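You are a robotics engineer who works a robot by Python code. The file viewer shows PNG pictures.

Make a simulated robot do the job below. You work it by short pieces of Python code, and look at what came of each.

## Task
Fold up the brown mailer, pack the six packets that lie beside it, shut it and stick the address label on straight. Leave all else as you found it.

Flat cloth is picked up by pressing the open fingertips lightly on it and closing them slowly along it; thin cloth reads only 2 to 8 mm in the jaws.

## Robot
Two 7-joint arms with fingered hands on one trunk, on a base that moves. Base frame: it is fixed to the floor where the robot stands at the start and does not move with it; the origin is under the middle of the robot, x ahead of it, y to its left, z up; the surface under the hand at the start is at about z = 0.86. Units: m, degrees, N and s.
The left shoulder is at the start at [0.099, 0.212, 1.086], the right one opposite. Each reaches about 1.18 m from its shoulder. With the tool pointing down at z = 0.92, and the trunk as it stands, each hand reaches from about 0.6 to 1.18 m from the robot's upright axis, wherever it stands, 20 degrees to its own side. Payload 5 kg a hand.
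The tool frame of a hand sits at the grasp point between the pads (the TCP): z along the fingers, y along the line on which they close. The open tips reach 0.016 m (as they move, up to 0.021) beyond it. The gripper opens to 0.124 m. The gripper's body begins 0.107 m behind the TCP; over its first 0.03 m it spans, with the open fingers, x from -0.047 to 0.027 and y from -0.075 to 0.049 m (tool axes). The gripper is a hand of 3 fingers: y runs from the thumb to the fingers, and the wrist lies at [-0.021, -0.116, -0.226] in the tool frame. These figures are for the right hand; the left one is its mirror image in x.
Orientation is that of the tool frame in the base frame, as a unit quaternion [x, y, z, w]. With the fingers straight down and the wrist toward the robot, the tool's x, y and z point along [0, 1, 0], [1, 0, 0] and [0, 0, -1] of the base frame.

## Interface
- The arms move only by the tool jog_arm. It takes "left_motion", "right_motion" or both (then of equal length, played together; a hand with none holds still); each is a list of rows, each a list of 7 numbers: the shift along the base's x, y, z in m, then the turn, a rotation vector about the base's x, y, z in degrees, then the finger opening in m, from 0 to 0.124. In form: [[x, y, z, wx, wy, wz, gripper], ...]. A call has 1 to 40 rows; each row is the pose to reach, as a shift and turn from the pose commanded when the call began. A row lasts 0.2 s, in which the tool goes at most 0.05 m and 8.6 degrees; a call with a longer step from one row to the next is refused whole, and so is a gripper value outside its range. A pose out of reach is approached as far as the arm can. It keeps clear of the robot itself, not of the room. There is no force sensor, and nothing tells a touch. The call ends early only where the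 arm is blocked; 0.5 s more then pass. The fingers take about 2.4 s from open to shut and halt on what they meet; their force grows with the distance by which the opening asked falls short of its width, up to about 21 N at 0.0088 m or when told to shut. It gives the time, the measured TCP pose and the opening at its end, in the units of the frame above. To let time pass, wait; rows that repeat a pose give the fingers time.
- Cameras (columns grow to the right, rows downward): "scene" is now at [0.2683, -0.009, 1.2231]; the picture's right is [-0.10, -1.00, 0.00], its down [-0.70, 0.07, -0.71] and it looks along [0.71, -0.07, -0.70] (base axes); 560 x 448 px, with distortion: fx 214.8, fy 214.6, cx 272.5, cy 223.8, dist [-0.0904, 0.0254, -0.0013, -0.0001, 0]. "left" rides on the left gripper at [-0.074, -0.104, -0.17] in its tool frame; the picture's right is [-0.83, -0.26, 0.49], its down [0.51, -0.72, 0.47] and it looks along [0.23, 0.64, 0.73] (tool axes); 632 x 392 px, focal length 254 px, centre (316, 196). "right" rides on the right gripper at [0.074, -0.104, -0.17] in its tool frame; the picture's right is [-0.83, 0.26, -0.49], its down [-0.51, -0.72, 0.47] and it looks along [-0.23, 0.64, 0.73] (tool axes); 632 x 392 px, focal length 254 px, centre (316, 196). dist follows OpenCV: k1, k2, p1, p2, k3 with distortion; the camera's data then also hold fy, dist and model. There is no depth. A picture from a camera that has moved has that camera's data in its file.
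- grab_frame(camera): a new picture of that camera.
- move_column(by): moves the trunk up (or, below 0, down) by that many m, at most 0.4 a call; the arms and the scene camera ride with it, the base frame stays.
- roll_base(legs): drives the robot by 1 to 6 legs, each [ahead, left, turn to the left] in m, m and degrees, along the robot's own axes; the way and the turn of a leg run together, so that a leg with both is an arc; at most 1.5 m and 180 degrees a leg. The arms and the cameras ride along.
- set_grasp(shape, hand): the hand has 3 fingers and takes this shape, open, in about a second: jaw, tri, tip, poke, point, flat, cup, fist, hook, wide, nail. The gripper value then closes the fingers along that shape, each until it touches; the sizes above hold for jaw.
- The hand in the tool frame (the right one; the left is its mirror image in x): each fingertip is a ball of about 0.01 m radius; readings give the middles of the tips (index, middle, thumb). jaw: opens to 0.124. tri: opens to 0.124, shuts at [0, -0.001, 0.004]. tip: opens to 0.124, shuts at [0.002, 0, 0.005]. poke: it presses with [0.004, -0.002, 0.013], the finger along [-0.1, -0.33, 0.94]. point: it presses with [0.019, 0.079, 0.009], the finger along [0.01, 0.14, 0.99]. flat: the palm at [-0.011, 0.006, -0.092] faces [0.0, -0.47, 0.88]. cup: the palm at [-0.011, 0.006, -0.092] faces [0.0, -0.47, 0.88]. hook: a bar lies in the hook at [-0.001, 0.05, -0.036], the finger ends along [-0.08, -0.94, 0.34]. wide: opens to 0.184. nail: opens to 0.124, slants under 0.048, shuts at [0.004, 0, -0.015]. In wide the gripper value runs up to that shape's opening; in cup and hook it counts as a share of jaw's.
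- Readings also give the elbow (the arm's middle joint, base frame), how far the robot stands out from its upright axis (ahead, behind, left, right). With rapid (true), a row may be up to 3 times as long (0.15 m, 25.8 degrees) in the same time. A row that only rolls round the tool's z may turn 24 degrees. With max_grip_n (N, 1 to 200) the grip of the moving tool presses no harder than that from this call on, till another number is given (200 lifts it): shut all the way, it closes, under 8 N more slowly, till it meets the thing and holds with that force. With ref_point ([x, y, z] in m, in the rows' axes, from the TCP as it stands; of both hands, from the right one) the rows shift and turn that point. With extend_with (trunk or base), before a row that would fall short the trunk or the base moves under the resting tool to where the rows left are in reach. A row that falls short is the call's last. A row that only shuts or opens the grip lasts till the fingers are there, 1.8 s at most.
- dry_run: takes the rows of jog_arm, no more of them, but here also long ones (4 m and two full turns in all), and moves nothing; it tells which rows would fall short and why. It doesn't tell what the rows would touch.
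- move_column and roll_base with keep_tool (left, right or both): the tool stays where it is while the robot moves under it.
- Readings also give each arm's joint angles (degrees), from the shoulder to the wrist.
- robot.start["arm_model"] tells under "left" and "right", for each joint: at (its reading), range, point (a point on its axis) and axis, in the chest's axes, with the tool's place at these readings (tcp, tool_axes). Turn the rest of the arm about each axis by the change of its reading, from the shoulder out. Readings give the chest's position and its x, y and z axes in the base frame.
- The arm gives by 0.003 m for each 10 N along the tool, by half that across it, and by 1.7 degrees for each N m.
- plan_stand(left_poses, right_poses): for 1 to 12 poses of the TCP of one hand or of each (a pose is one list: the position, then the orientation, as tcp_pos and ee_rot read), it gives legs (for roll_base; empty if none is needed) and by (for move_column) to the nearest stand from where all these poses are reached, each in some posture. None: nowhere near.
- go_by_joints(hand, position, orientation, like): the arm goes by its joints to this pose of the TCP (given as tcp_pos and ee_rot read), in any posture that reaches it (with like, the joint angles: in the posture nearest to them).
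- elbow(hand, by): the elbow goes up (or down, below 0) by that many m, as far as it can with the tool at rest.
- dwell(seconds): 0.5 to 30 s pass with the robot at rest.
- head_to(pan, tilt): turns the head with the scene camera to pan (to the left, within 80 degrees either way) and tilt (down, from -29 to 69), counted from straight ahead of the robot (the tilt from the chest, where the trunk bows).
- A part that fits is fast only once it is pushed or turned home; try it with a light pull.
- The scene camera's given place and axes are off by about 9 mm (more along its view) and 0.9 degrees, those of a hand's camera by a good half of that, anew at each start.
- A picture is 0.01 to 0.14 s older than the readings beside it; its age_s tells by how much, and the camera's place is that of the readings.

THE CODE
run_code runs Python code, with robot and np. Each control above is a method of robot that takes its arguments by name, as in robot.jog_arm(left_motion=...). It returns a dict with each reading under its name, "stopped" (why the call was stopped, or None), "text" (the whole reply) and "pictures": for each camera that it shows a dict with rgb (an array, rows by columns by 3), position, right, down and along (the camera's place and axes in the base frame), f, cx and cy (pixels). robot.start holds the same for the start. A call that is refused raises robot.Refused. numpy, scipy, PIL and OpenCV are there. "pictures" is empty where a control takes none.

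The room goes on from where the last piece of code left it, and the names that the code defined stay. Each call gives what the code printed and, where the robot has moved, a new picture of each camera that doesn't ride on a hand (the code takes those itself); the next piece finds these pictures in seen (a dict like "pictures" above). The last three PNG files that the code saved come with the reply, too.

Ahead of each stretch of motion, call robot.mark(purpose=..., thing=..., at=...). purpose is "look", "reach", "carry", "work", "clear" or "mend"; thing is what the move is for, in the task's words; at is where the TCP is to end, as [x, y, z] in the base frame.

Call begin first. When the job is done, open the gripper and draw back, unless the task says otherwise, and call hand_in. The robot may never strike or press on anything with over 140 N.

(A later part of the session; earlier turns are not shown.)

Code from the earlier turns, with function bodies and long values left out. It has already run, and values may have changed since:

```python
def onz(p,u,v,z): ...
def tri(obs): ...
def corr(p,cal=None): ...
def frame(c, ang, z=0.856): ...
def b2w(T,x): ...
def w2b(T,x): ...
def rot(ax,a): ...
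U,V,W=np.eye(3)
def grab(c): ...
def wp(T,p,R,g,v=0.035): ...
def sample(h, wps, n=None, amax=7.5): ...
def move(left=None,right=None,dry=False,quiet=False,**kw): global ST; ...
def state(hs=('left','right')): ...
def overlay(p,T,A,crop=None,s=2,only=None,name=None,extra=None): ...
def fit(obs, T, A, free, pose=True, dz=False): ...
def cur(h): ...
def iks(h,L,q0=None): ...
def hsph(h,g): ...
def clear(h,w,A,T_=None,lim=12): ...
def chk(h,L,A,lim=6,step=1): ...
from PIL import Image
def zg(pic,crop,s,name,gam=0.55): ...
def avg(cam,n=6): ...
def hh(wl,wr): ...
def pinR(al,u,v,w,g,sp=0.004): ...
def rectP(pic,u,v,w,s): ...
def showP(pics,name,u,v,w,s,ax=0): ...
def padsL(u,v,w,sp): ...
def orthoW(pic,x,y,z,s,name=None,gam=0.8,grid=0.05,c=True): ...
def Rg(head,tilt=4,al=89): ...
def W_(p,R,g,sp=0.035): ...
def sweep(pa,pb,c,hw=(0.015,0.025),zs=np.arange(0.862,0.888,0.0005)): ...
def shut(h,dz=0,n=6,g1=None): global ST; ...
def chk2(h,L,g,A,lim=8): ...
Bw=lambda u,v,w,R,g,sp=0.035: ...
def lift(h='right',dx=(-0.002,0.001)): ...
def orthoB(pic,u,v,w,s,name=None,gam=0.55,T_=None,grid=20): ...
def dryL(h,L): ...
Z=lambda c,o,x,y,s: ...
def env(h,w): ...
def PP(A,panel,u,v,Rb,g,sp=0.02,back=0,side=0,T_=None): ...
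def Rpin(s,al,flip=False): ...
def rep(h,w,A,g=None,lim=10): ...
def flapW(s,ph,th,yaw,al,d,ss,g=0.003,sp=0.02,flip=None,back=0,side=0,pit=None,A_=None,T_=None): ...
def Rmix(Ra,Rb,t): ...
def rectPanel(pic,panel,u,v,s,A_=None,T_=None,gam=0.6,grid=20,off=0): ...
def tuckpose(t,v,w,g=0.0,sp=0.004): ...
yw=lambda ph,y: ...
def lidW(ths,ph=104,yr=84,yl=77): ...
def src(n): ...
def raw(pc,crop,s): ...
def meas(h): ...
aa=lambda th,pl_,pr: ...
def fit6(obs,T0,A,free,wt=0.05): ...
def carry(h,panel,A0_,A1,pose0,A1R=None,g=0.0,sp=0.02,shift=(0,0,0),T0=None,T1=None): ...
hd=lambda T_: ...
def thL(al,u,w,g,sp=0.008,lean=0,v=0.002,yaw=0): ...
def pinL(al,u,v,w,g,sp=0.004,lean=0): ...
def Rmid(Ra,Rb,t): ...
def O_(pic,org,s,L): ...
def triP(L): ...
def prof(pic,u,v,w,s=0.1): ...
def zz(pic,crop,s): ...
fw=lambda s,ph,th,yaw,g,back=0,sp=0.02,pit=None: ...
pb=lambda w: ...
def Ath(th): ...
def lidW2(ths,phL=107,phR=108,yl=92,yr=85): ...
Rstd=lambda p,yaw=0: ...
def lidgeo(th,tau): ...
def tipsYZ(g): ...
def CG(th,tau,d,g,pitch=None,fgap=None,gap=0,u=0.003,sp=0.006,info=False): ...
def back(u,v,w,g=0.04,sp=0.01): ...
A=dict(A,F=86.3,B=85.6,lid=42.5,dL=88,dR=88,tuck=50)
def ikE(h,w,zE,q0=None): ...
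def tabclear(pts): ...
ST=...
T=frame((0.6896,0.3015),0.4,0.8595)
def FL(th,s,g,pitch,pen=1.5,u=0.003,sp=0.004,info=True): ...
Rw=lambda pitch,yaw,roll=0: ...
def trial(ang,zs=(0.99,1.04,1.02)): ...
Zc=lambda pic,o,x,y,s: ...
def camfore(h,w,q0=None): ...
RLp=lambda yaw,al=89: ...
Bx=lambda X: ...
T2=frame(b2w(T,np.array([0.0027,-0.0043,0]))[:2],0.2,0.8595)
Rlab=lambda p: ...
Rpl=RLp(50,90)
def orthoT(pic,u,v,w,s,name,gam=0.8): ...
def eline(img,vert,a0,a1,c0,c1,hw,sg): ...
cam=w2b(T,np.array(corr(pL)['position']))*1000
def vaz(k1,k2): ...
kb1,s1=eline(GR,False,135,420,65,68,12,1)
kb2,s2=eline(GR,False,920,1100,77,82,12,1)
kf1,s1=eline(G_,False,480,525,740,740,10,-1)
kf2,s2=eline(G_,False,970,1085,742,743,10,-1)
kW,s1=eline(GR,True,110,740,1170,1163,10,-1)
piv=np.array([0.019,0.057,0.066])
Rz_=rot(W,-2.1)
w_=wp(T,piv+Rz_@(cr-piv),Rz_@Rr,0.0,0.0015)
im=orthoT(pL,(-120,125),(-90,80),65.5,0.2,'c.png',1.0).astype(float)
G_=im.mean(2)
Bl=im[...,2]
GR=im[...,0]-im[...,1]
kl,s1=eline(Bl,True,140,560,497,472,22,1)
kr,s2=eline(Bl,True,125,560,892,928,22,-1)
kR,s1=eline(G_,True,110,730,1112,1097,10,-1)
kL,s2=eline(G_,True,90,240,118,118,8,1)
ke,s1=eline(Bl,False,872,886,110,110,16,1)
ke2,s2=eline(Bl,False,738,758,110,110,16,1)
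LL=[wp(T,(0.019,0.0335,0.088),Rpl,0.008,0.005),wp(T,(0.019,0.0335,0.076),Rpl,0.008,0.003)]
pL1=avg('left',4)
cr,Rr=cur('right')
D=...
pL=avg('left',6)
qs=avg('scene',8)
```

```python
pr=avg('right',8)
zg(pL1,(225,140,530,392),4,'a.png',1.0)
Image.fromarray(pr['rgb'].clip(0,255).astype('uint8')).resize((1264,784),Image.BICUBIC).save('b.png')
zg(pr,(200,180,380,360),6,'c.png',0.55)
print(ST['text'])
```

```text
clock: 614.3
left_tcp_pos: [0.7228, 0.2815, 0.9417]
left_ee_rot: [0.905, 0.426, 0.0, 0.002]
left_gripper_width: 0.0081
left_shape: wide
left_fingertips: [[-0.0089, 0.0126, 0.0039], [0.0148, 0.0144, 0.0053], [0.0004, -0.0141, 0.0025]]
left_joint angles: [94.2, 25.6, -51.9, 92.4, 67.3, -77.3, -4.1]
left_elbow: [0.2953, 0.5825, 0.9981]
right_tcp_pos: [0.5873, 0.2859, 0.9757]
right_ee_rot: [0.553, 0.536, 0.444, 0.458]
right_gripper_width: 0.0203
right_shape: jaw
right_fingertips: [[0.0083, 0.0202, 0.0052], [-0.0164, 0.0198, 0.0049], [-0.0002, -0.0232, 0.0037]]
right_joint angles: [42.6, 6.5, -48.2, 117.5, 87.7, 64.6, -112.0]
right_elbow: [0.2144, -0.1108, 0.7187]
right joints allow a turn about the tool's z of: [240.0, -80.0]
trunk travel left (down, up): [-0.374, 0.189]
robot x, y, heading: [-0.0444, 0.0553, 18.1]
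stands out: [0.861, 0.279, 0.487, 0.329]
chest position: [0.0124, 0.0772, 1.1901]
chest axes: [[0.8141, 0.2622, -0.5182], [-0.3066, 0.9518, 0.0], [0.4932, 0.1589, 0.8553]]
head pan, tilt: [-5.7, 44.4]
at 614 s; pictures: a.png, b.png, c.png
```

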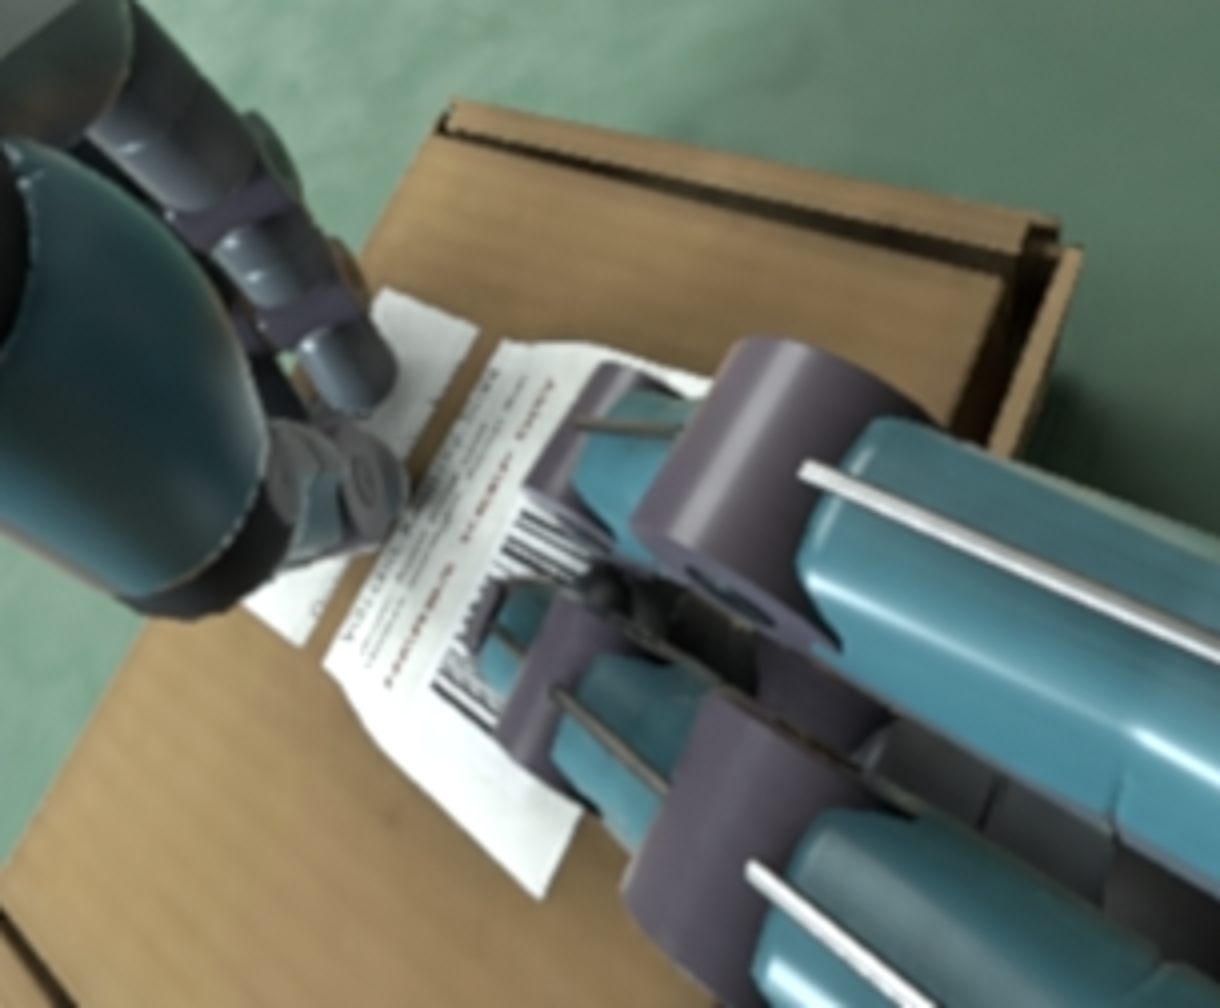

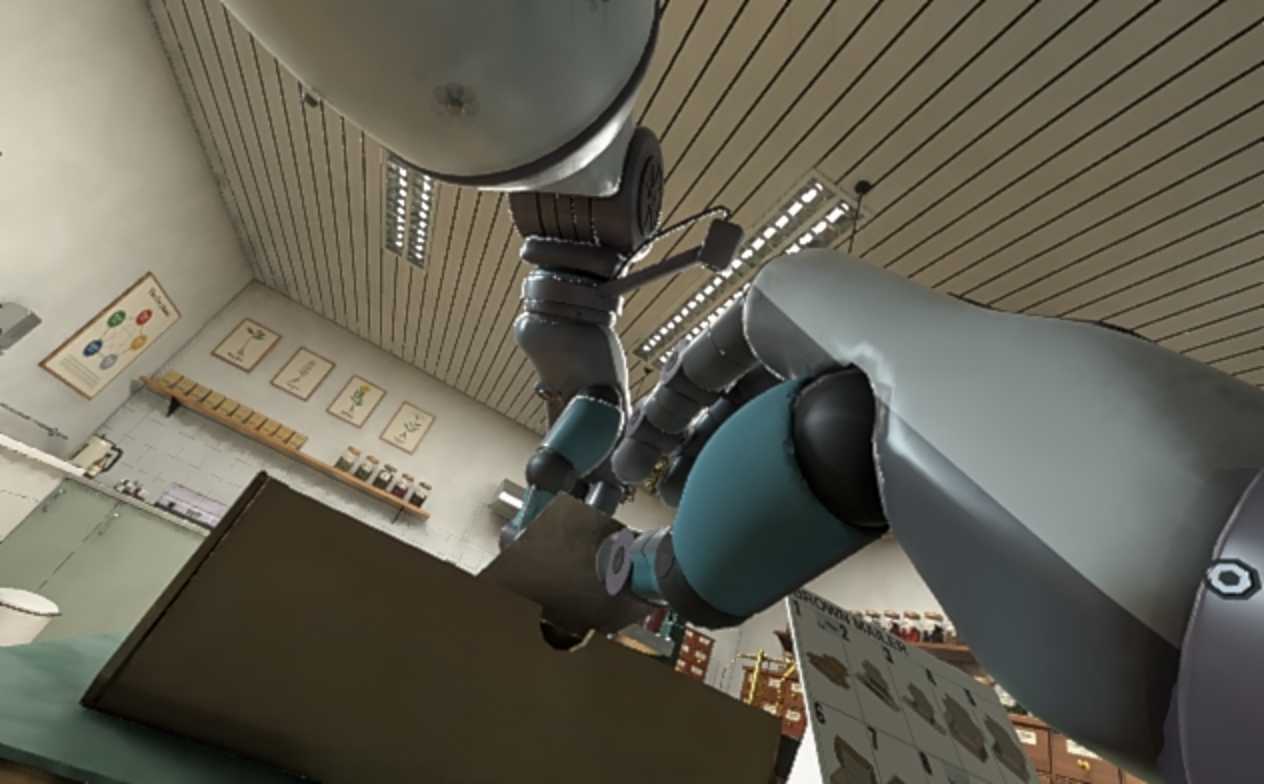

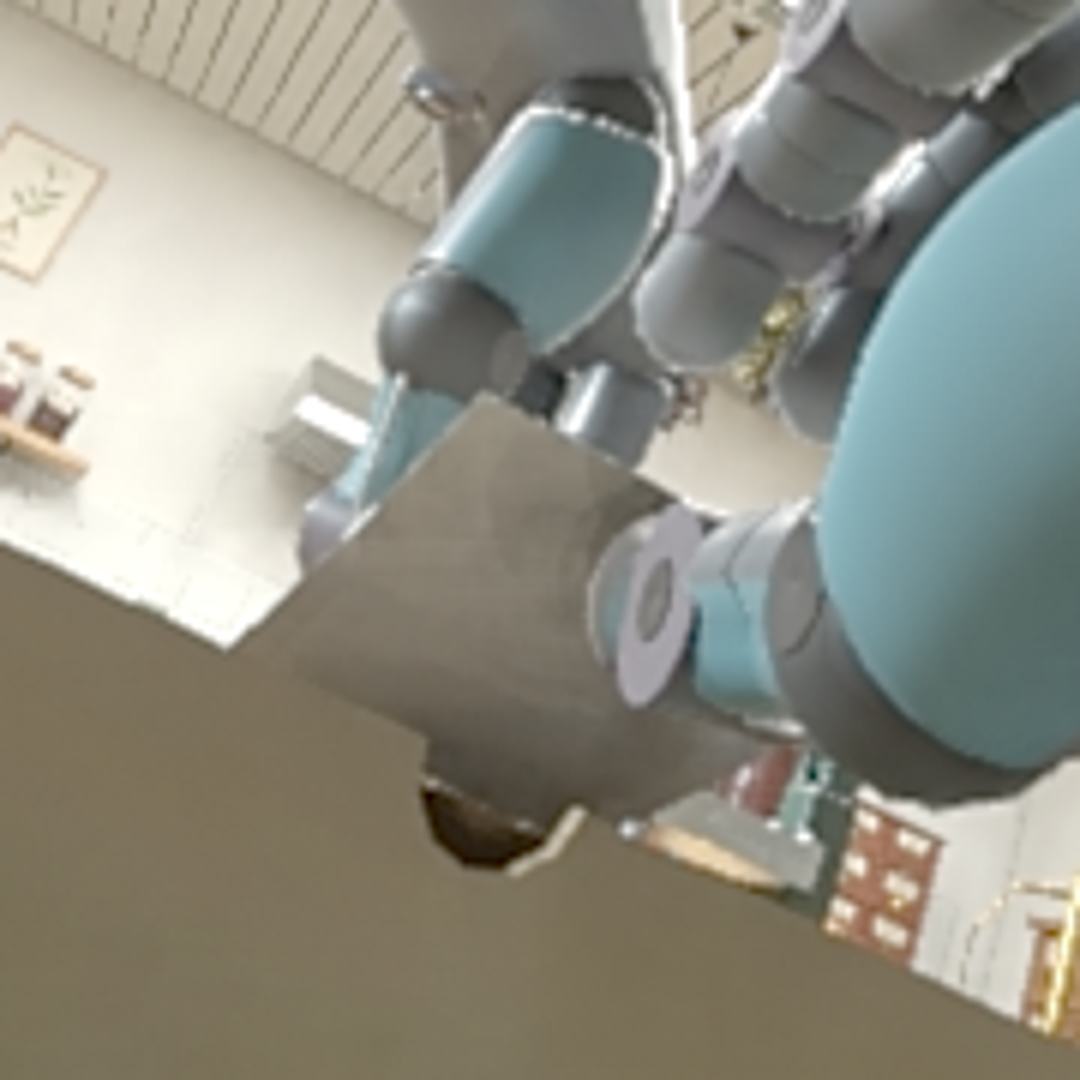

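```python
A.update(lid=93,B=89.5)
obs=O_(pr,(0,0),2,[(262,471,'F',-106,-131),(81,706,'oL',-109,-68),(782,716,'F',106,-131)])+O_(pL,(225,140),4,[(525,122,'oR',173,68),(512,160,'lid',98.5,131),(1168,308,'lid',98.5,262),(1196,248,'sR',173,-64)])+O_(qs,(195,140),10,[(108,730,'oL',-173,-68),(858,820,'oR',173,-68),(925,540,'oR',173,68),(280,463,'oL',-173,68),(855,975,'oR',109,-68),(160,878,'oL',-109,-68)])
Tn,An=fit(obs,frame((0.659,0.2985),0.2,0.8595),A,['F','lid'],dz=True)
T6,A6=fit6(obs,Tn,An,['F','lid'])
Tx=frame(Tn[:2,3],hd(Tn),0.8595)
overlay(grab('scene'),Tx,An,(195,140,305,245),9,name='c.png',only=['F','oL','oR','lid','sL','sR']);overlay(grab('right'),Tx,An,(20,200,420,392),3,name='a.png',only=['F','oL','oR','lid'])
X,res=tri([Zc(pr,(200,180),487,393,6),Zc(qs,(195,140),470,690,10)]);print(Bx(X),res)
print([Bx(onz(*Zc(pL,(225,140),x,y,4),0.9265)) for x,y in ((545,355),(375,711))])
```

```text
pose [658.4 299.1   1.2 859.3] {'F': 85.9, 'lid': 91.3} res [2.4, 3.8, 0.1, -1.1, 0.2, 1.4, -1.1, 1.0, -1.2, 0.1, 1.4, 0.2, -0.2, 0.9, 0.3, -0.5, -0.4, 0.7, 0.2, -0.5, 0.1, -0.3, -0.7, 1.1, -0.5, 0.4]
d [ 0.6  0.  -0.6 -0.9 -0.5 -0.5] {'F': 84.9, 'lid': 91.4} res [0.9, 4.4, -0.0, -0.3, 0.8, -0.4, -0.7, 0.8, -0.8, -0.0, 1.0, 0.1, -0.4, 0.7, 0.4, -0.9, -0.6, 0.3, 0.4, -0.3, 0.6, 0.1, -0.8, 1.0, -0.3, 0.3]
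[ -5.1 -96.5 100.7] [array([ 8.6, 12.5]), array([-3.9, -2.4])]
[array([56.5,  3.4, 67. ]), array([-21. ,   2.3,  67. ])]
at 614 s; pictures: c.png, a.png
```

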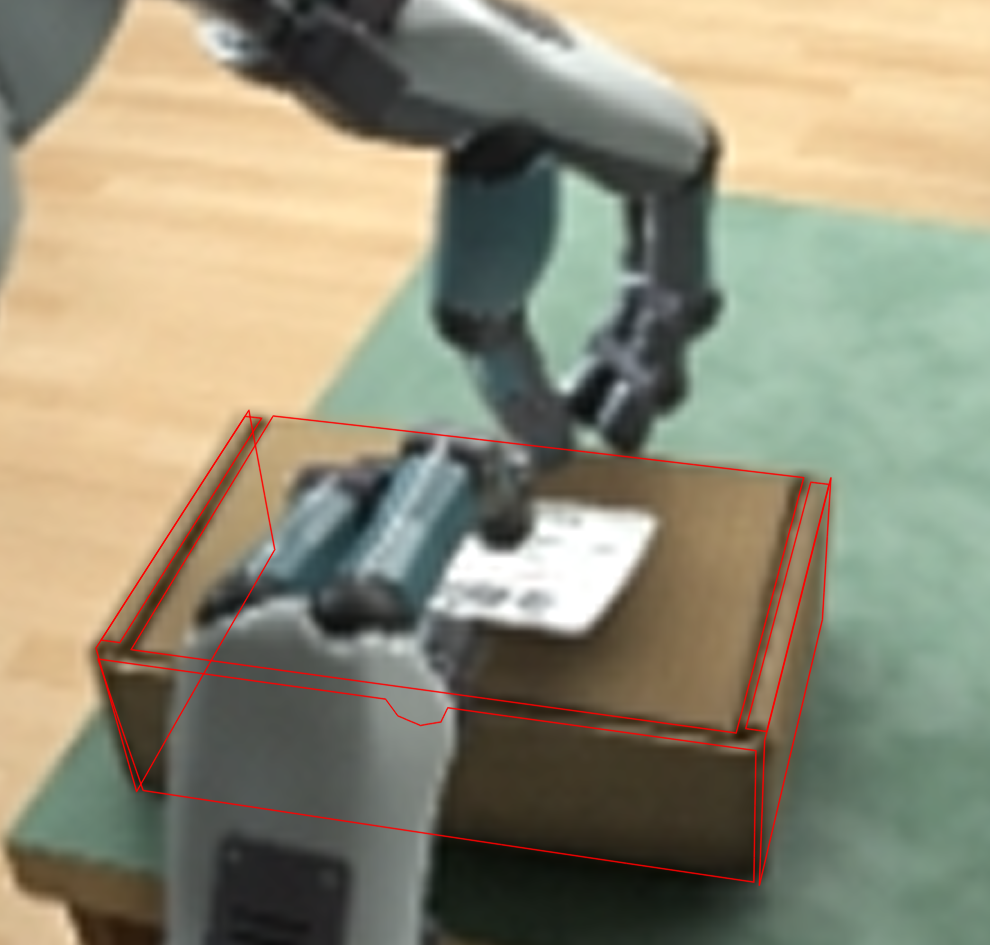

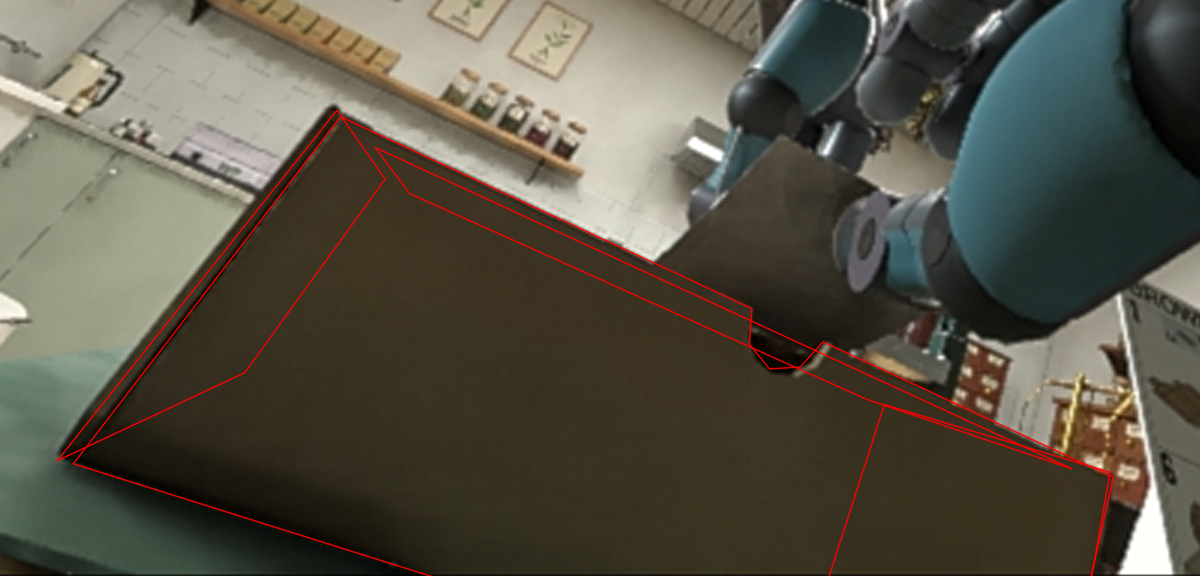

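```python
T=frame((0.6584,0.2991),1.2,0.8595);A=dict(A,F=85.5,lid=92)
cl,Rl=cur('left');cr,Rr=cur('right');print(cl*1000,cr*1000)
Rpl=RLp(50,90)
robot.mark(purpose='mend',thing='address label, pushed back to its place on the lid',at=[float(x) for x in b2w(T,cr+[0,0.027,0])])
LL=[wp(T,cl+[0,0,0.012],Rl,0.008,0.004),wp(T,(0.017,0.056,0.100),Rpl,0.008,0.008),wp(T,(0.016,0.043,0.106),Rpl,0.008,0.008)]
r=move(left=LL,quiet=True)
D=[wp(T,cr+[0.0005,0.0265,0],Rr,0.02,0.004)];print(clear('right',D[0],A,lim=14))
r=move(right=D);state(['left'])
pL=avg('left',6);pr=avg('right',4)
im=orthoT(pL,(-120,125),(-90,80),67,0.2,'a.png',1.0);zg(pr,(200,180,380,360),5,'c.png',0.55)
```

```text
[17.71981086 64.47487226 76.        ] [ 13.20372653 -72.60312006 114.5       ]
{'F': ('th1', 10), 'lid': ('th2', 14), 'tuck': ('th2', 14)}
right t 618.8 tcp(box) [ 13.7 -44.3 116.3] err [-0.   1.8  1.8] [0.2 0.  0.1] w 0.0227 q [44.1, 6.5, -46.3, 115.7, 89.2, 63.2, -111.0] elb [0.2268, -0.1078, 0.7211]
   tips(box) [[5.8, -35.0, 135.2], [30.5, -36.6, 134.8], [13.9, -45.7, 94.3]] tool [[0.0083, 0.0202, 0.0052], [-0.0164, 0.0198, 0.0049], [-0.0003, -0.0219, 0.0028]]
left t 618.8 tcp(box) [ 15.9  42.9 106.3] err [-0.1 -0.1  0.3] [-0.1 -0.2 -0.3] w 0.0065 q [94.7, 27.1, -50.8, 96.5, 67.9, -79.7, -1.1] elb [0.2872, 0.592, 1.0049]
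   tips(box) [[32.1, 47.3, 101.3], [13.9, 63.4, 101.0], [6.4, 31.3, 101.8]] tool [[-0.0095, 0.0139, 0.005], [0.0148, 0.0144, 0.0053], [-0.0002, -0.015, 0.0045]]
at 619 s; pictures: scene, a.png, c.png
```

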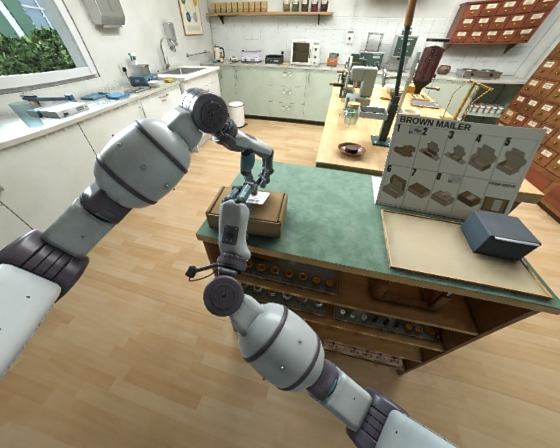

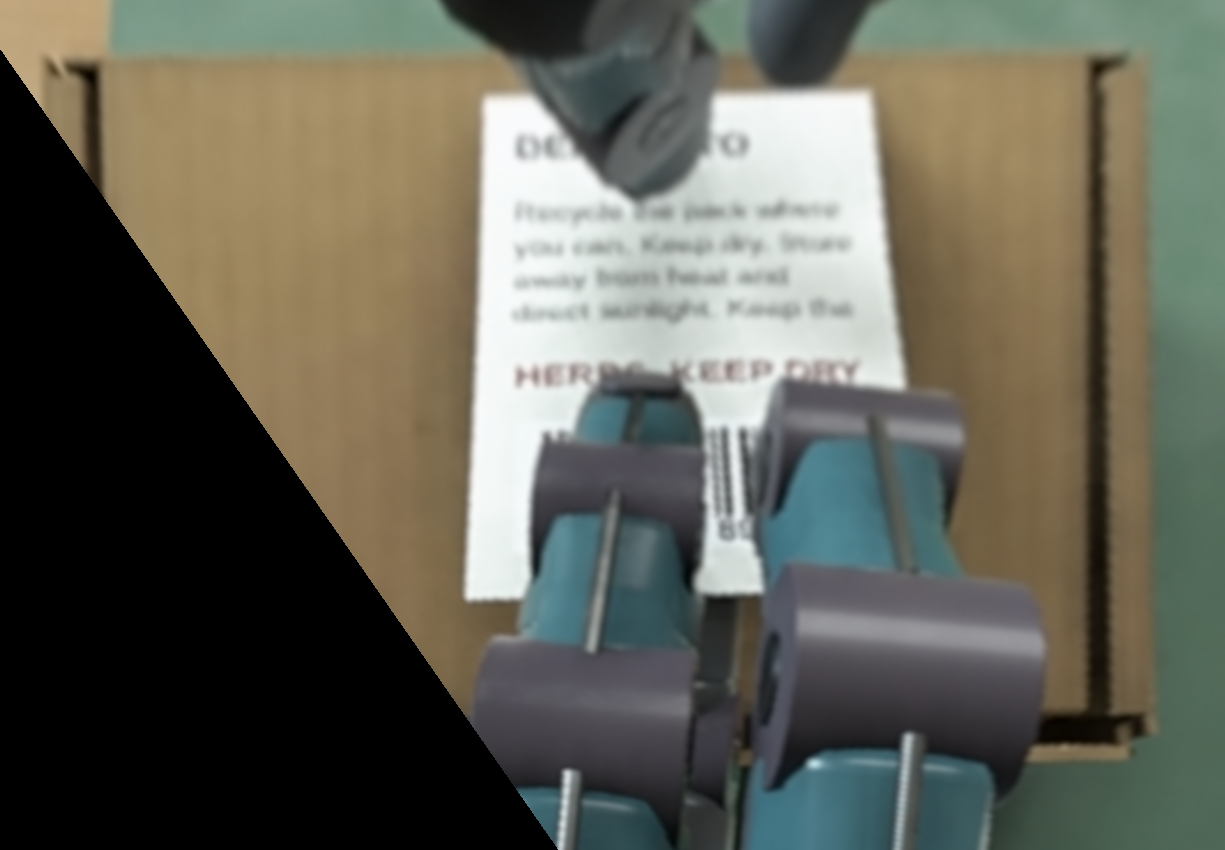

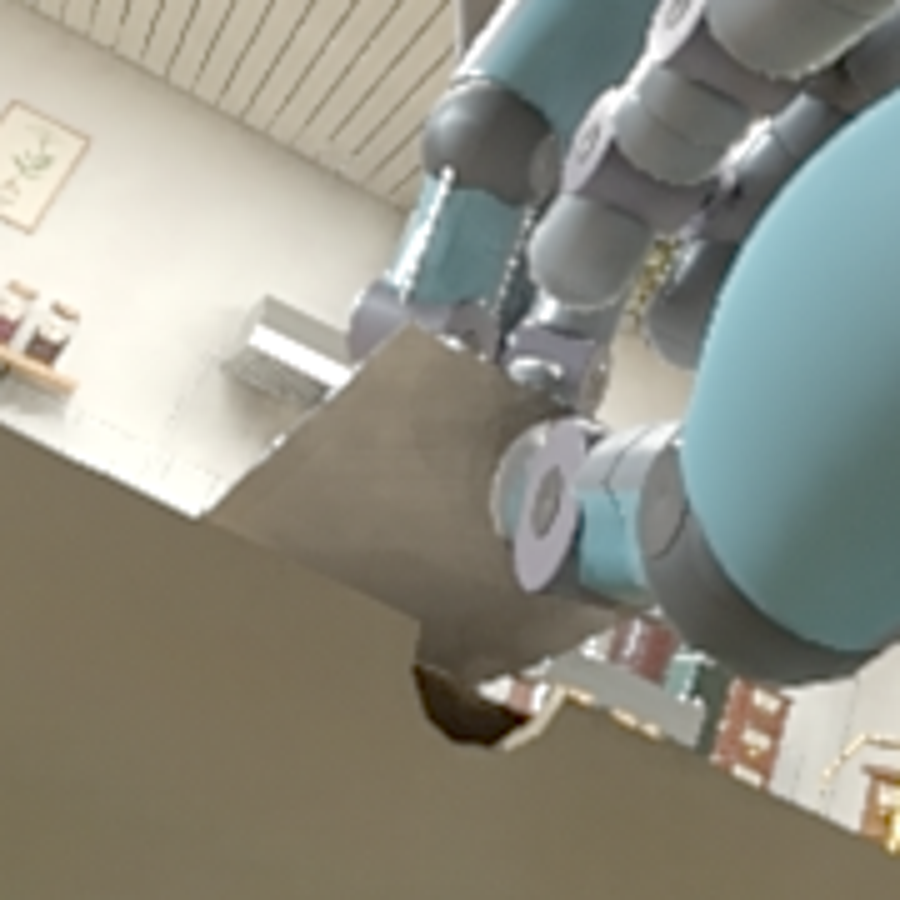

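```python
LL=[wp(T,(0.0155,0.0435,0.090),Rpl,0.008,0.005),wp(T,(0.0155,0.0435,0.0785),Rpl,0.008,0.003)]
robot.mark(purpose='work',thing='address label, pressed onto the lid',at=[float(x) for x in LL[-1][0]])
r=move(left=LL);pL1=avg('left',4);pr1=avg('right',4)
cr,Rr=cur('right')
robot.mark(purpose='clear',thing='address label',at=[float(x) for x in b2w(T,cr+[0,-0.05,0.005])])
r=move(right=[wp(T,cr+[0,-0.007,0],Rr,0.02,0.002)]);state(['left'])
pL2=avg('left',4);pr2=avg('right',4)
i1=orthoT(pL1,(-60,125),(-80,80),67,0.3,'a.png',1.0);i2=orthoT(pL2,(-60,125),(-80,80),67,0.3,'a.png',1.0);Image.fromarray(np.hstack([i1,i2])).save('a.png')
Image.fromarray(np.hstack([zz(x,(215,215,345,345),5) for x in (pr1,pr2)])).save('c.png')
```

```text
left t 620.8 tcp(box) [16.5 43.7 81.6] err [1.  0.2 3.1] [ 0.1 -0.2 -0.3] w 0.0092 q [92.9, 27.3, -51.2, 96.4, 66.8, -78.0, -1.9] elb [0.2837, 0.5935, 0.9922]
   tips(box) [[31.6, 48.5, 76.4], [13.6, 62.4, 76.6], [6.8, 32.5, 78.5]] tool [[-0.0084, 0.0134, 0.0053], [0.0144, 0.0124, 0.005], [0.0002, -0.0148, 0.003]]
right t 622.2 tcp(box) [ 14.1 -51.2 115.6] err [0.4 1.9 1.1] [ 0.2  0.  -0. ] w 0.0206 q [43.7, 6.5, -46.6, 116.1, 88.7, 63.4, -111.1] elb [0.2241, -0.1064, 0.7186]
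   tips(box) [[6.3, -41.9, 134.5], [31.0, -43.6, 134.1], [14.0, -52.1, 92.1]] tool [[0.0083, 0.0202, 0.0052], [-0.0164, 0.0198, 0.0049], [0.0001, -0.0233, 0.0035]]
left t 622.2 tcp(box) [16.1 43.7 81.6] err [0.6 0.2 3.1] [ 0.  -0.4 -0.3] w 0.0092 q [92.8, 27.4, -51.1, 96.4, 66.9, -78.0, -2.0] elb [0.2795, 0.5907, 0.9912]
   tips(box) [[30.7, 47.1, 77.0], [13.2, 62.4, 76.6], [6.4, 32.5, 78.5]] tool [[-0.0089, 0.012, 0.0047], [0.0144, 0.0124, 0.005], [0.0002, -0.0148, 0.003]]
at 622 s; pictures: scene, a.png, c.png
```

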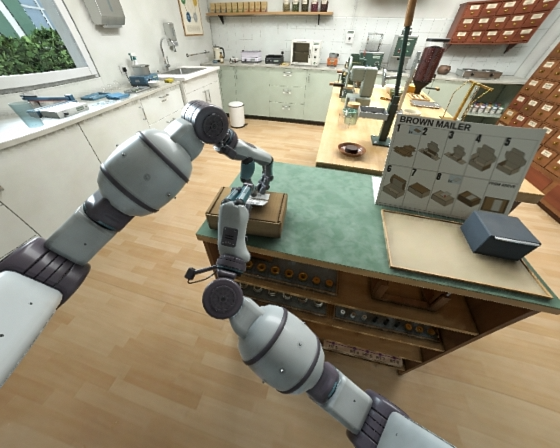

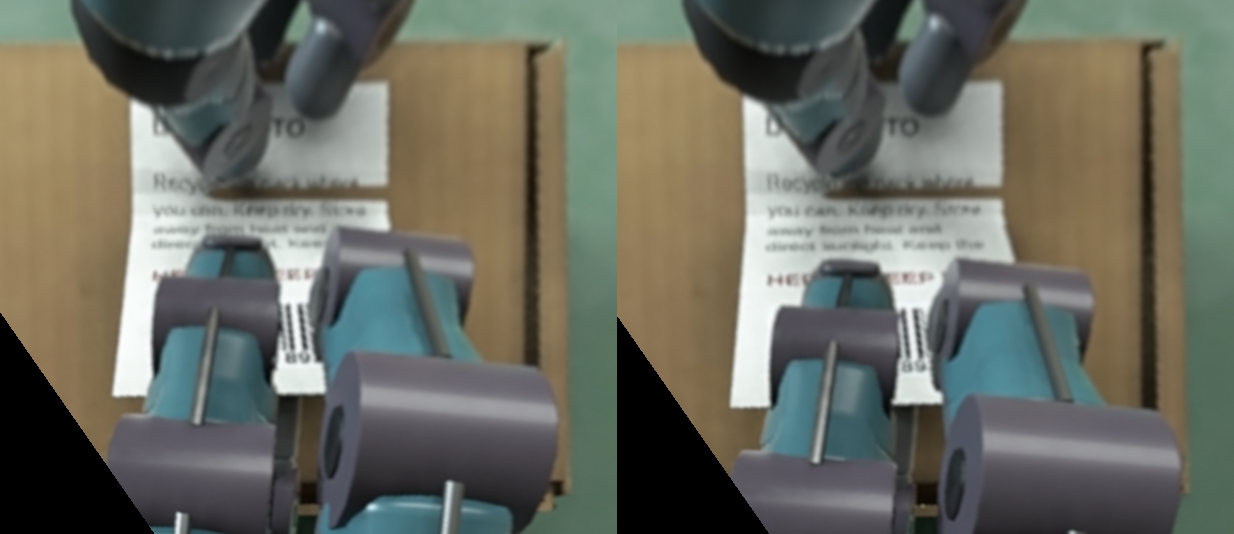

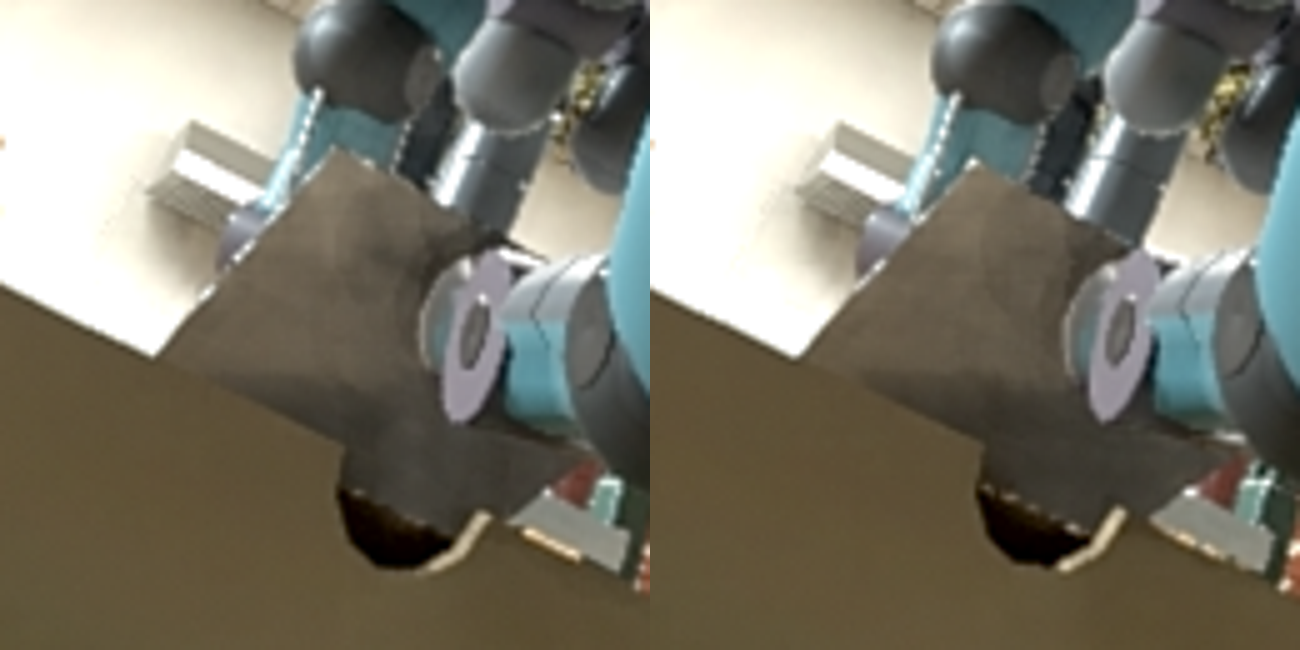

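```python
cr,Rr=cur('right')
r=move(right=[wp(T,cr+[0,-0.007,-0.001],Rr,0.02,0.002)]);state(['left'])
pL3=avg('left',4);pr3=avg('right',4)
i3=orthoT(pL3,(-60,125),(-80,80),67,0.3,'a.png',1.0);Image.fromarray(np.hstack([i2,i3])).save('a.png')
Image.fromarray(np.hstack([zz(x,(215,215,345,345),5) for x in (pr2,pr3)])).save('c.png')
```

```text
right t 623.6 tcp(box) [ 12.2 -60.5 113.9] err [-1.5 -0.4  0.4] [ 0.2  0.  -0. ] w 0.021 q [43.0, 6.3, -47.1, 116.6, 88.1, 63.7, -111.3] elb [0.2175, -0.1045, 0.7158]
   tips(box) [[4.4, -51.2, 132.8], [29.1, -52.8, 132.4], [12.7, -61.2, 92.6]] tool [[0.0083, 0.0202, 0.0052], [-0.0164, 0.0198, 0.0049], [-0.0005, -0.0211, 0.0033]]
left t 623.6 tcp(box) [14.9 43.2 80.9] err [-0.6 -0.3  2.4] [ 0.  -0.4 -0.3] w 0.0094 q [92.8, 27.4, -51.1, 96.4, 66.9, -78.0, -2.0] elb [0.2795, 0.5907, 0.9912]
   tips(box) [[29.2, 48.6, 75.3], [12.0, 62.0, 75.9], [5.2, 32.0, 77.8]] tool [[-0.0074, 0.0133, 0.0057], [0.0144, 0.0124, 0.005], [0.0002, -0.0148, 0.003]]
at 624 s; pictures: scene, a.png, c.png
```

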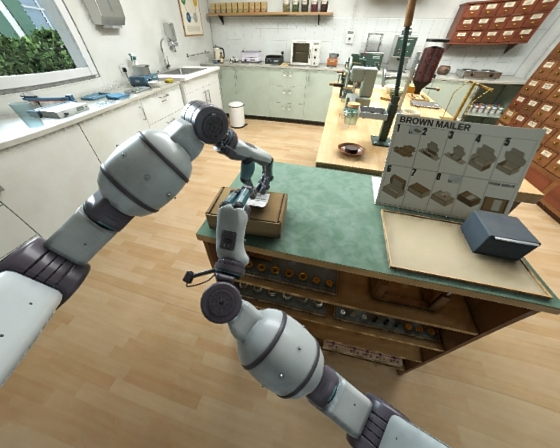

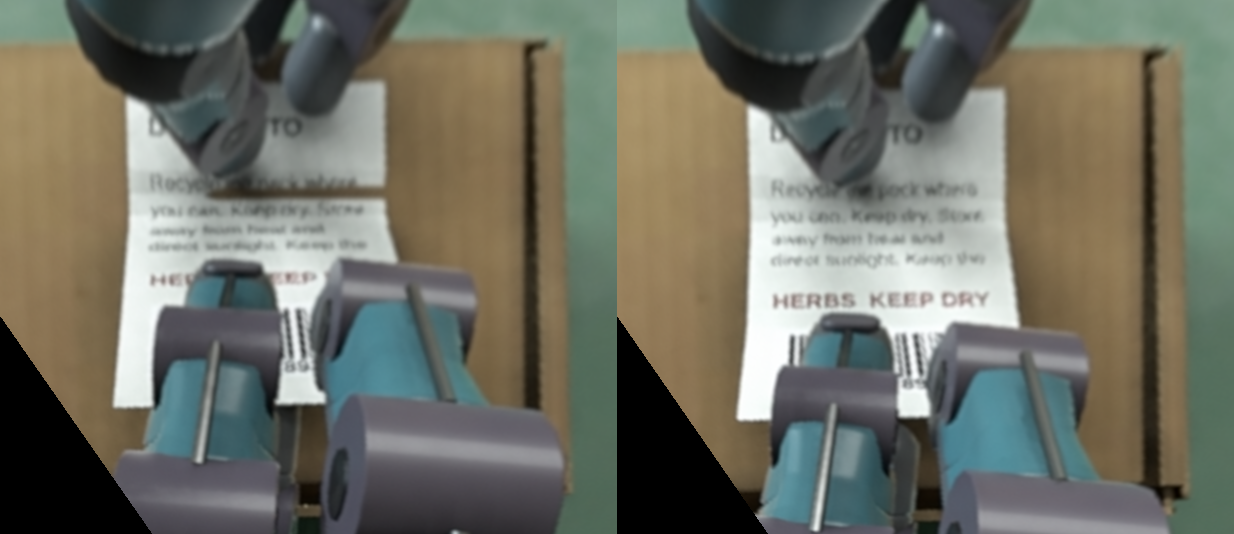

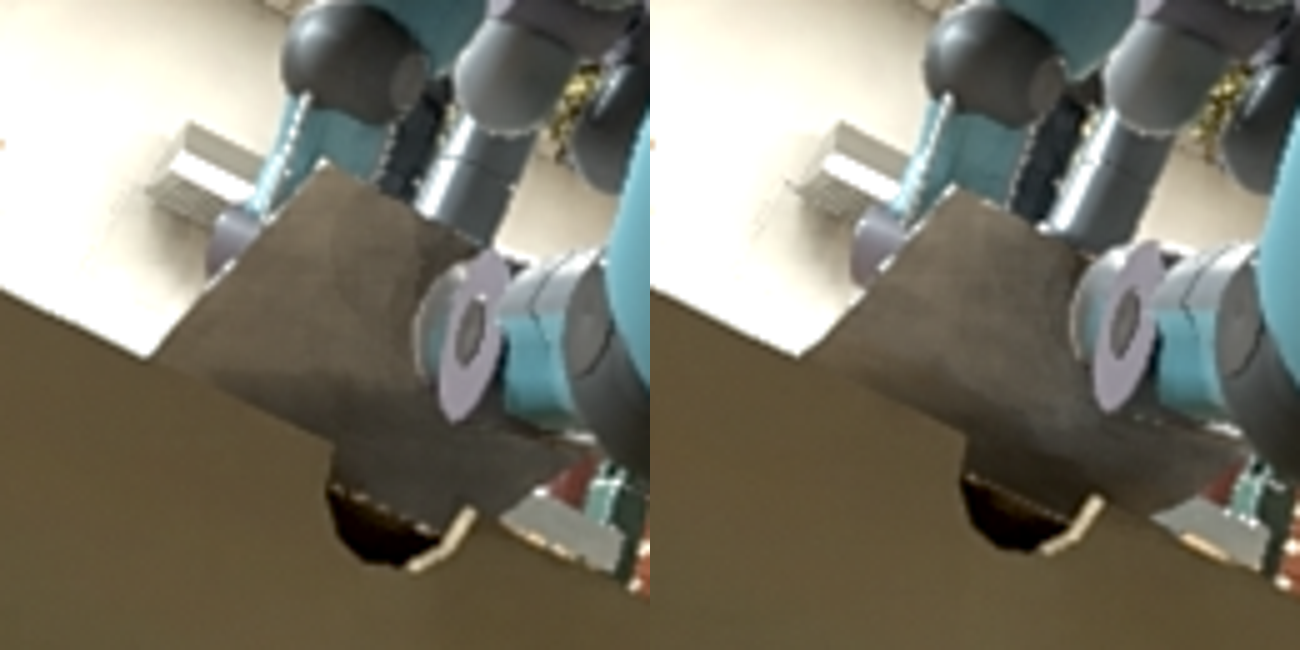

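```python
cr,Rr=cur('right')
r=move(right=[wp(T,cr+[0,-0.012,0.0],Rr,0.02,0.0025)]);state(['left'])
pL4=avg('left',4);pr4=avg('right',4)
i4=orthoT(pL4,(-60,125),(-80,80),67,0.3,'a.png',1.0);Image.fromarray(np.hstack([i3,i4])).save('a.png')
Image.fromarray(np.hstack([zz(x,(215,215,345,345),5) for x in (pr3,pr4)])).save('c.png')
```

```text
right t 625.0 tcp(box) [ 13.5 -72.3 115.2] err [-0.2 -0.2  1.7] [ 0.4 -0.  -0.1] w 0.021 q [42.4, 6.5, -48.1, 117.5, 87.6, 64.5, -111.8] elb [0.2121, -0.1084, 0.716]
   tips(box) [[5.7, -63.0, 134.1], [30.3, -64.7, 133.8], [14.0, -73.0, 93.9]] tool [[0.0083, 0.0202, 0.0052], [-0.0164, 0.0198, 0.0049], [-0.0005, -0.0211, 0.0033]]
left t 625.0 tcp(box) [14.9 43.  80.6] err [-0.6 -0.5  2.1] [ 0.1 -0.3 -0.4] w 0.0107 q [92.7, 27.4, -51.2, 96.4, 66.9, -78.0, -2.1] elb [0.2824, 0.5926, 0.9927]
   tips(box) [[30.2, 48.5, 76.5], [12.0, 63.0, 75.8], [5.2, 31.9, 77.5]] tool [[-0.0081, 0.0141, 0.0042], [0.0152, 0.0133, 0.0048], [0.0002, -0.0148, 0.003]]
at 625 s; pictures: scene, a.png, c.png
```

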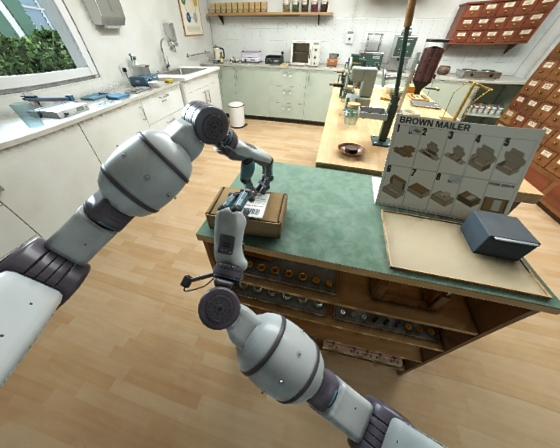

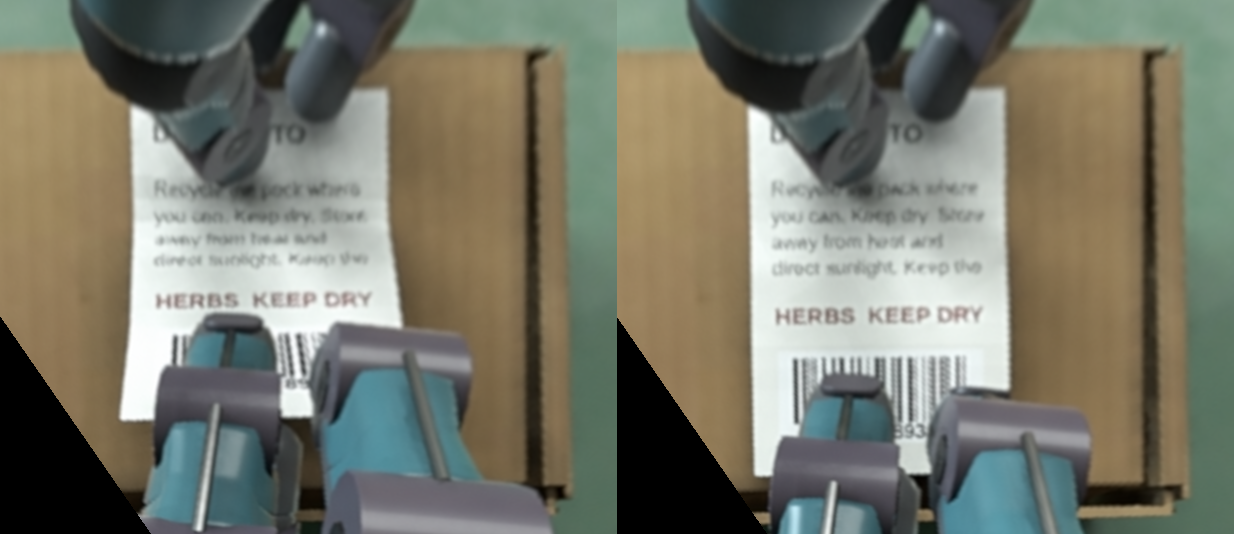

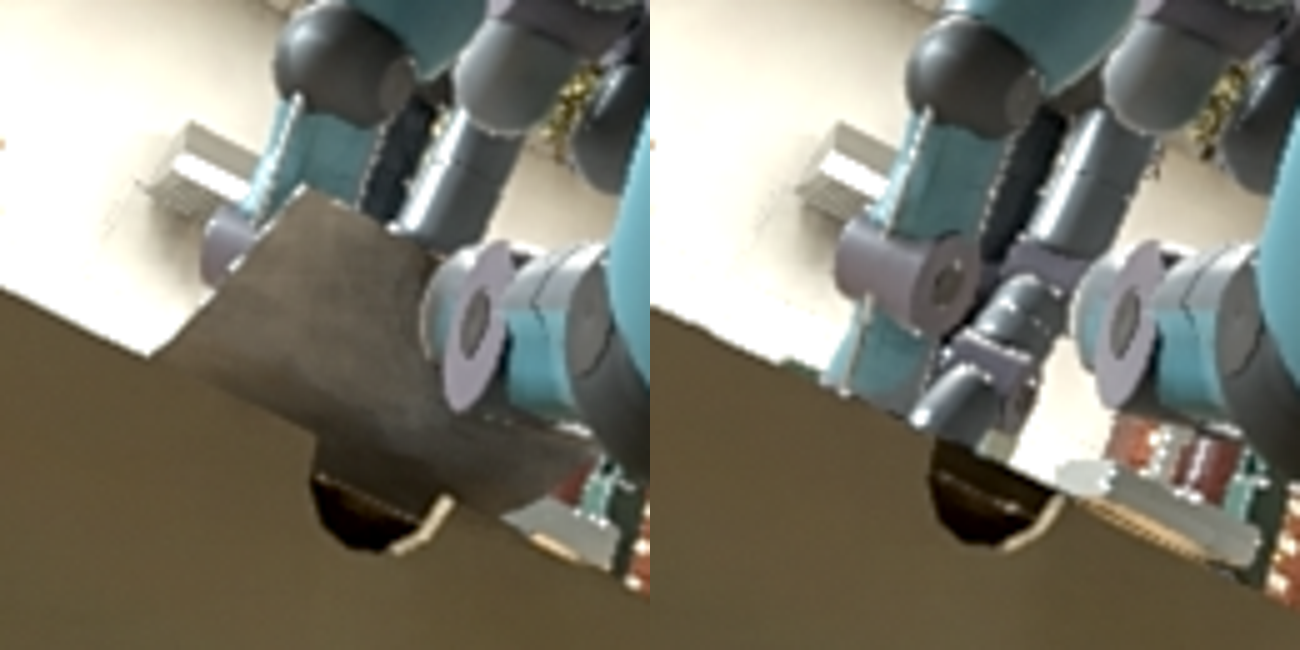

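```python
cr,Rr=cur('right');cl,Rl=cur('left')
Rd=rot(U,2.5)@RLp(36,90);wc=lambda v:82.3-(44-v)*0.044
def dabrows(v,u=15.5,press=4.5,g=0.04):
    return [Bw(u,v,wc(v)+6,T[:3,:3]@Rd,g,0.012),Bw(u,v,wc(v)-press,T[:3,:3]@Rd,g,0.0036)]
LRo=[wp(T,cr+[0.01,-0.04,0.008],Rr,0.025,0.02),W_((0.52,0.08,1.0),Rw(18,8),0.05,0.035)]
L1=[wp(T,cl+[0,0,0.012],Rl,0.010,0.004)]+dabrows(21)
nm_,C_,r_=hsph('left',0.04)
for v in (21,-9,-38):
    w=dabrows(v)[1];X=w2b(T,w[0]+C_@w[1].T)*1000;print([X[nm_.index(k)].round().tolist() for k in ('idxtip','midtip','thtip')],camfore('left',w)[2],hh(w,LRo[-1])[2])
n=max(sample('left',L1),sample('right',LRo));print([hh(a,b)[2] for a,b in zip(sample('left',L1,n),sample('right',LRo,n))]);chk('right',LRo,A,lim=6);iks('right',LRo)
r=move(left=L1,right=LRo,dry=True)
if 'every row is in reach' in r['text']:
    robot.mark(purpose='work',thing='address label, pressed onto the lid',at=[float(x) for x in L1[-1][0]])
    r=move(left=L1,right=LRo);pL5=avg('left',4)
    _=orthoT(pL5,(-120,125),(-90,80),66,0.2,'a.png',1.0)
```

```text
[[44.0, 32.0, 72.0], [30.0, 51.0, 73.0], [-9.0, 4.0, 72.0]] 82 200
[[44.0, 2.0, 71.0], [30.0, 21.0, 72.0], [-9.0, -26.0, 71.0]] 84 180
[[44.0, -27.0, 70.0], [30.0, -8.0, 71.0], [-9.0, -55.0, 70.0]] 86 162
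[61, 69, 76, 85, 105, 134, 158, 178, 200]
[  39.    7.  -50.  122.   86.   66. -115.] 0.0 0.0 elb [ 0.19 -0.12  0.71] wrist(box) [  35. -307.   75.]
[  33.   39.  -45.  144.  104.   69. -106.] 22.8 3.3 elb [ 0.21 -0.37  0.79] wrist(box) [ 247. -324.   91.]
9 rows: right hand would fall short: row 8, 9 (row 8: joint 4 at its end (1 is at the shoulder); short by 0.011 m and 1.0 degrees; the last pose is in reach with the trunk moved by 0.05 m; with extend_with the robot looks for a place from which the rows are in reach)
left fingertips at the last pose, as now bent (base frame): [[0.682, 0.268, 0.932], [0.7, 0.282, 0.932], [0.671, 0.296, 0.933]]
right fingertips at the last pose, as now bent (base frame): [[0.531, 0.092, 1.019], [0.534, 0.067, 1.018], [0.518, 0.081, 0.98]]
at 625 s; pictures: scene
```

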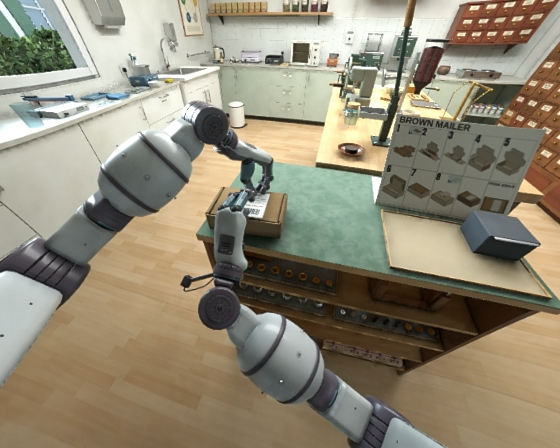

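```python
LRo=[wp(T,cr+[0.015,-0.03,0.008],Rr,0.025,0.02),W_((0.585,0.085,0.995),Rw(14,10),0.05,0.035)]
n=max(sample('left',L1),sample('right',LRo));print([hh(a,b)[2] for a,b in zip(sample('left',L1,n),sample('right',LRo,n))]);chk('right',LRo,A,lim=6);iks('right',LRo)
r=move(left=L1,right=LRo,dry=True)
if 'every row is in reach' in r['text']:
    robot.mark(purpose='work',thing='address label, pressed onto the lid',at=[float(x) for x in L1[-1][0]])
    r=move(left=L1,right=LRo);pL5=avg('left',4)
    _=orthoT(pL5,(-120,125),(-90,80),66,0.2,'a.png',1.0)
```

```text
[60, 66, 72, 81, 103, 110, 122, 138, 157]
[  40.    8.  -49.  122.   87.   65. -114.] 0.0 0.0 elb [ 0.19 -0.12  0.71] wrist(box) [  40. -297.   75.]
[  30.   37.  -33.  141.  110.   56. -104.] 0.1 0.0 elb [ 0.2  -0.37  0.79] wrist(box) [ 264. -268.   99.]
9 rows: every row is in reach
left fingertips at the last pose, as now bent (base frame): [[0.682, 0.268, 0.932], [0.7, 0.282, 0.932], [0.671, 0.296, 0.933]]
right fingertips at the last pose, as now bent (base frame): [[0.594, 0.097, 1.014], [0.598, 0.072, 1.014], [0.584, 0.086, 0.975]]
left t 627.3 tcp(box) [15.9 20.  81.8] err [ 0.4 -1.   5. ] [ 0. -0.  0.] w 0.0409 q [91.9, 28.9, -50.3, 97.6, 74.3, -77.8, -16.2] elb [0.2721, 0.6047, 0.9852]
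   tips(box) [[43.9, 30.5, 77.7], [31.7, 50.0, 78.0], [-9.6, 2.5, 77.8]] tool [[-0.0081, 0.0287, 0.0046], [0.0148, 0.0303, 0.0051], [0.0008, -0.031, 0.0032]]
right t 627.3 tcp(box) [211.8 -77.3 136. ] err [-0.7  0.6  0.5] [-0.1  0.1  0.1] w 0.0498 q [31.4, 37.7, -34.3, 140.9, 110.2, 57.7, -103.9] elb [0.2091, -0.3718, 0.7878]
   tips(box) [[200.6, -65.4, 167.6], [225.4, -61.3, 168.9], [212.1, -83.6, 99.8]] tool [[0.0094, 0.0339, 0.0053], [-0.0158, 0.0353, 0.0052], [0.0006, -0.0367, 0.0027]]
at 627 s; pictures: scene, a.png
```

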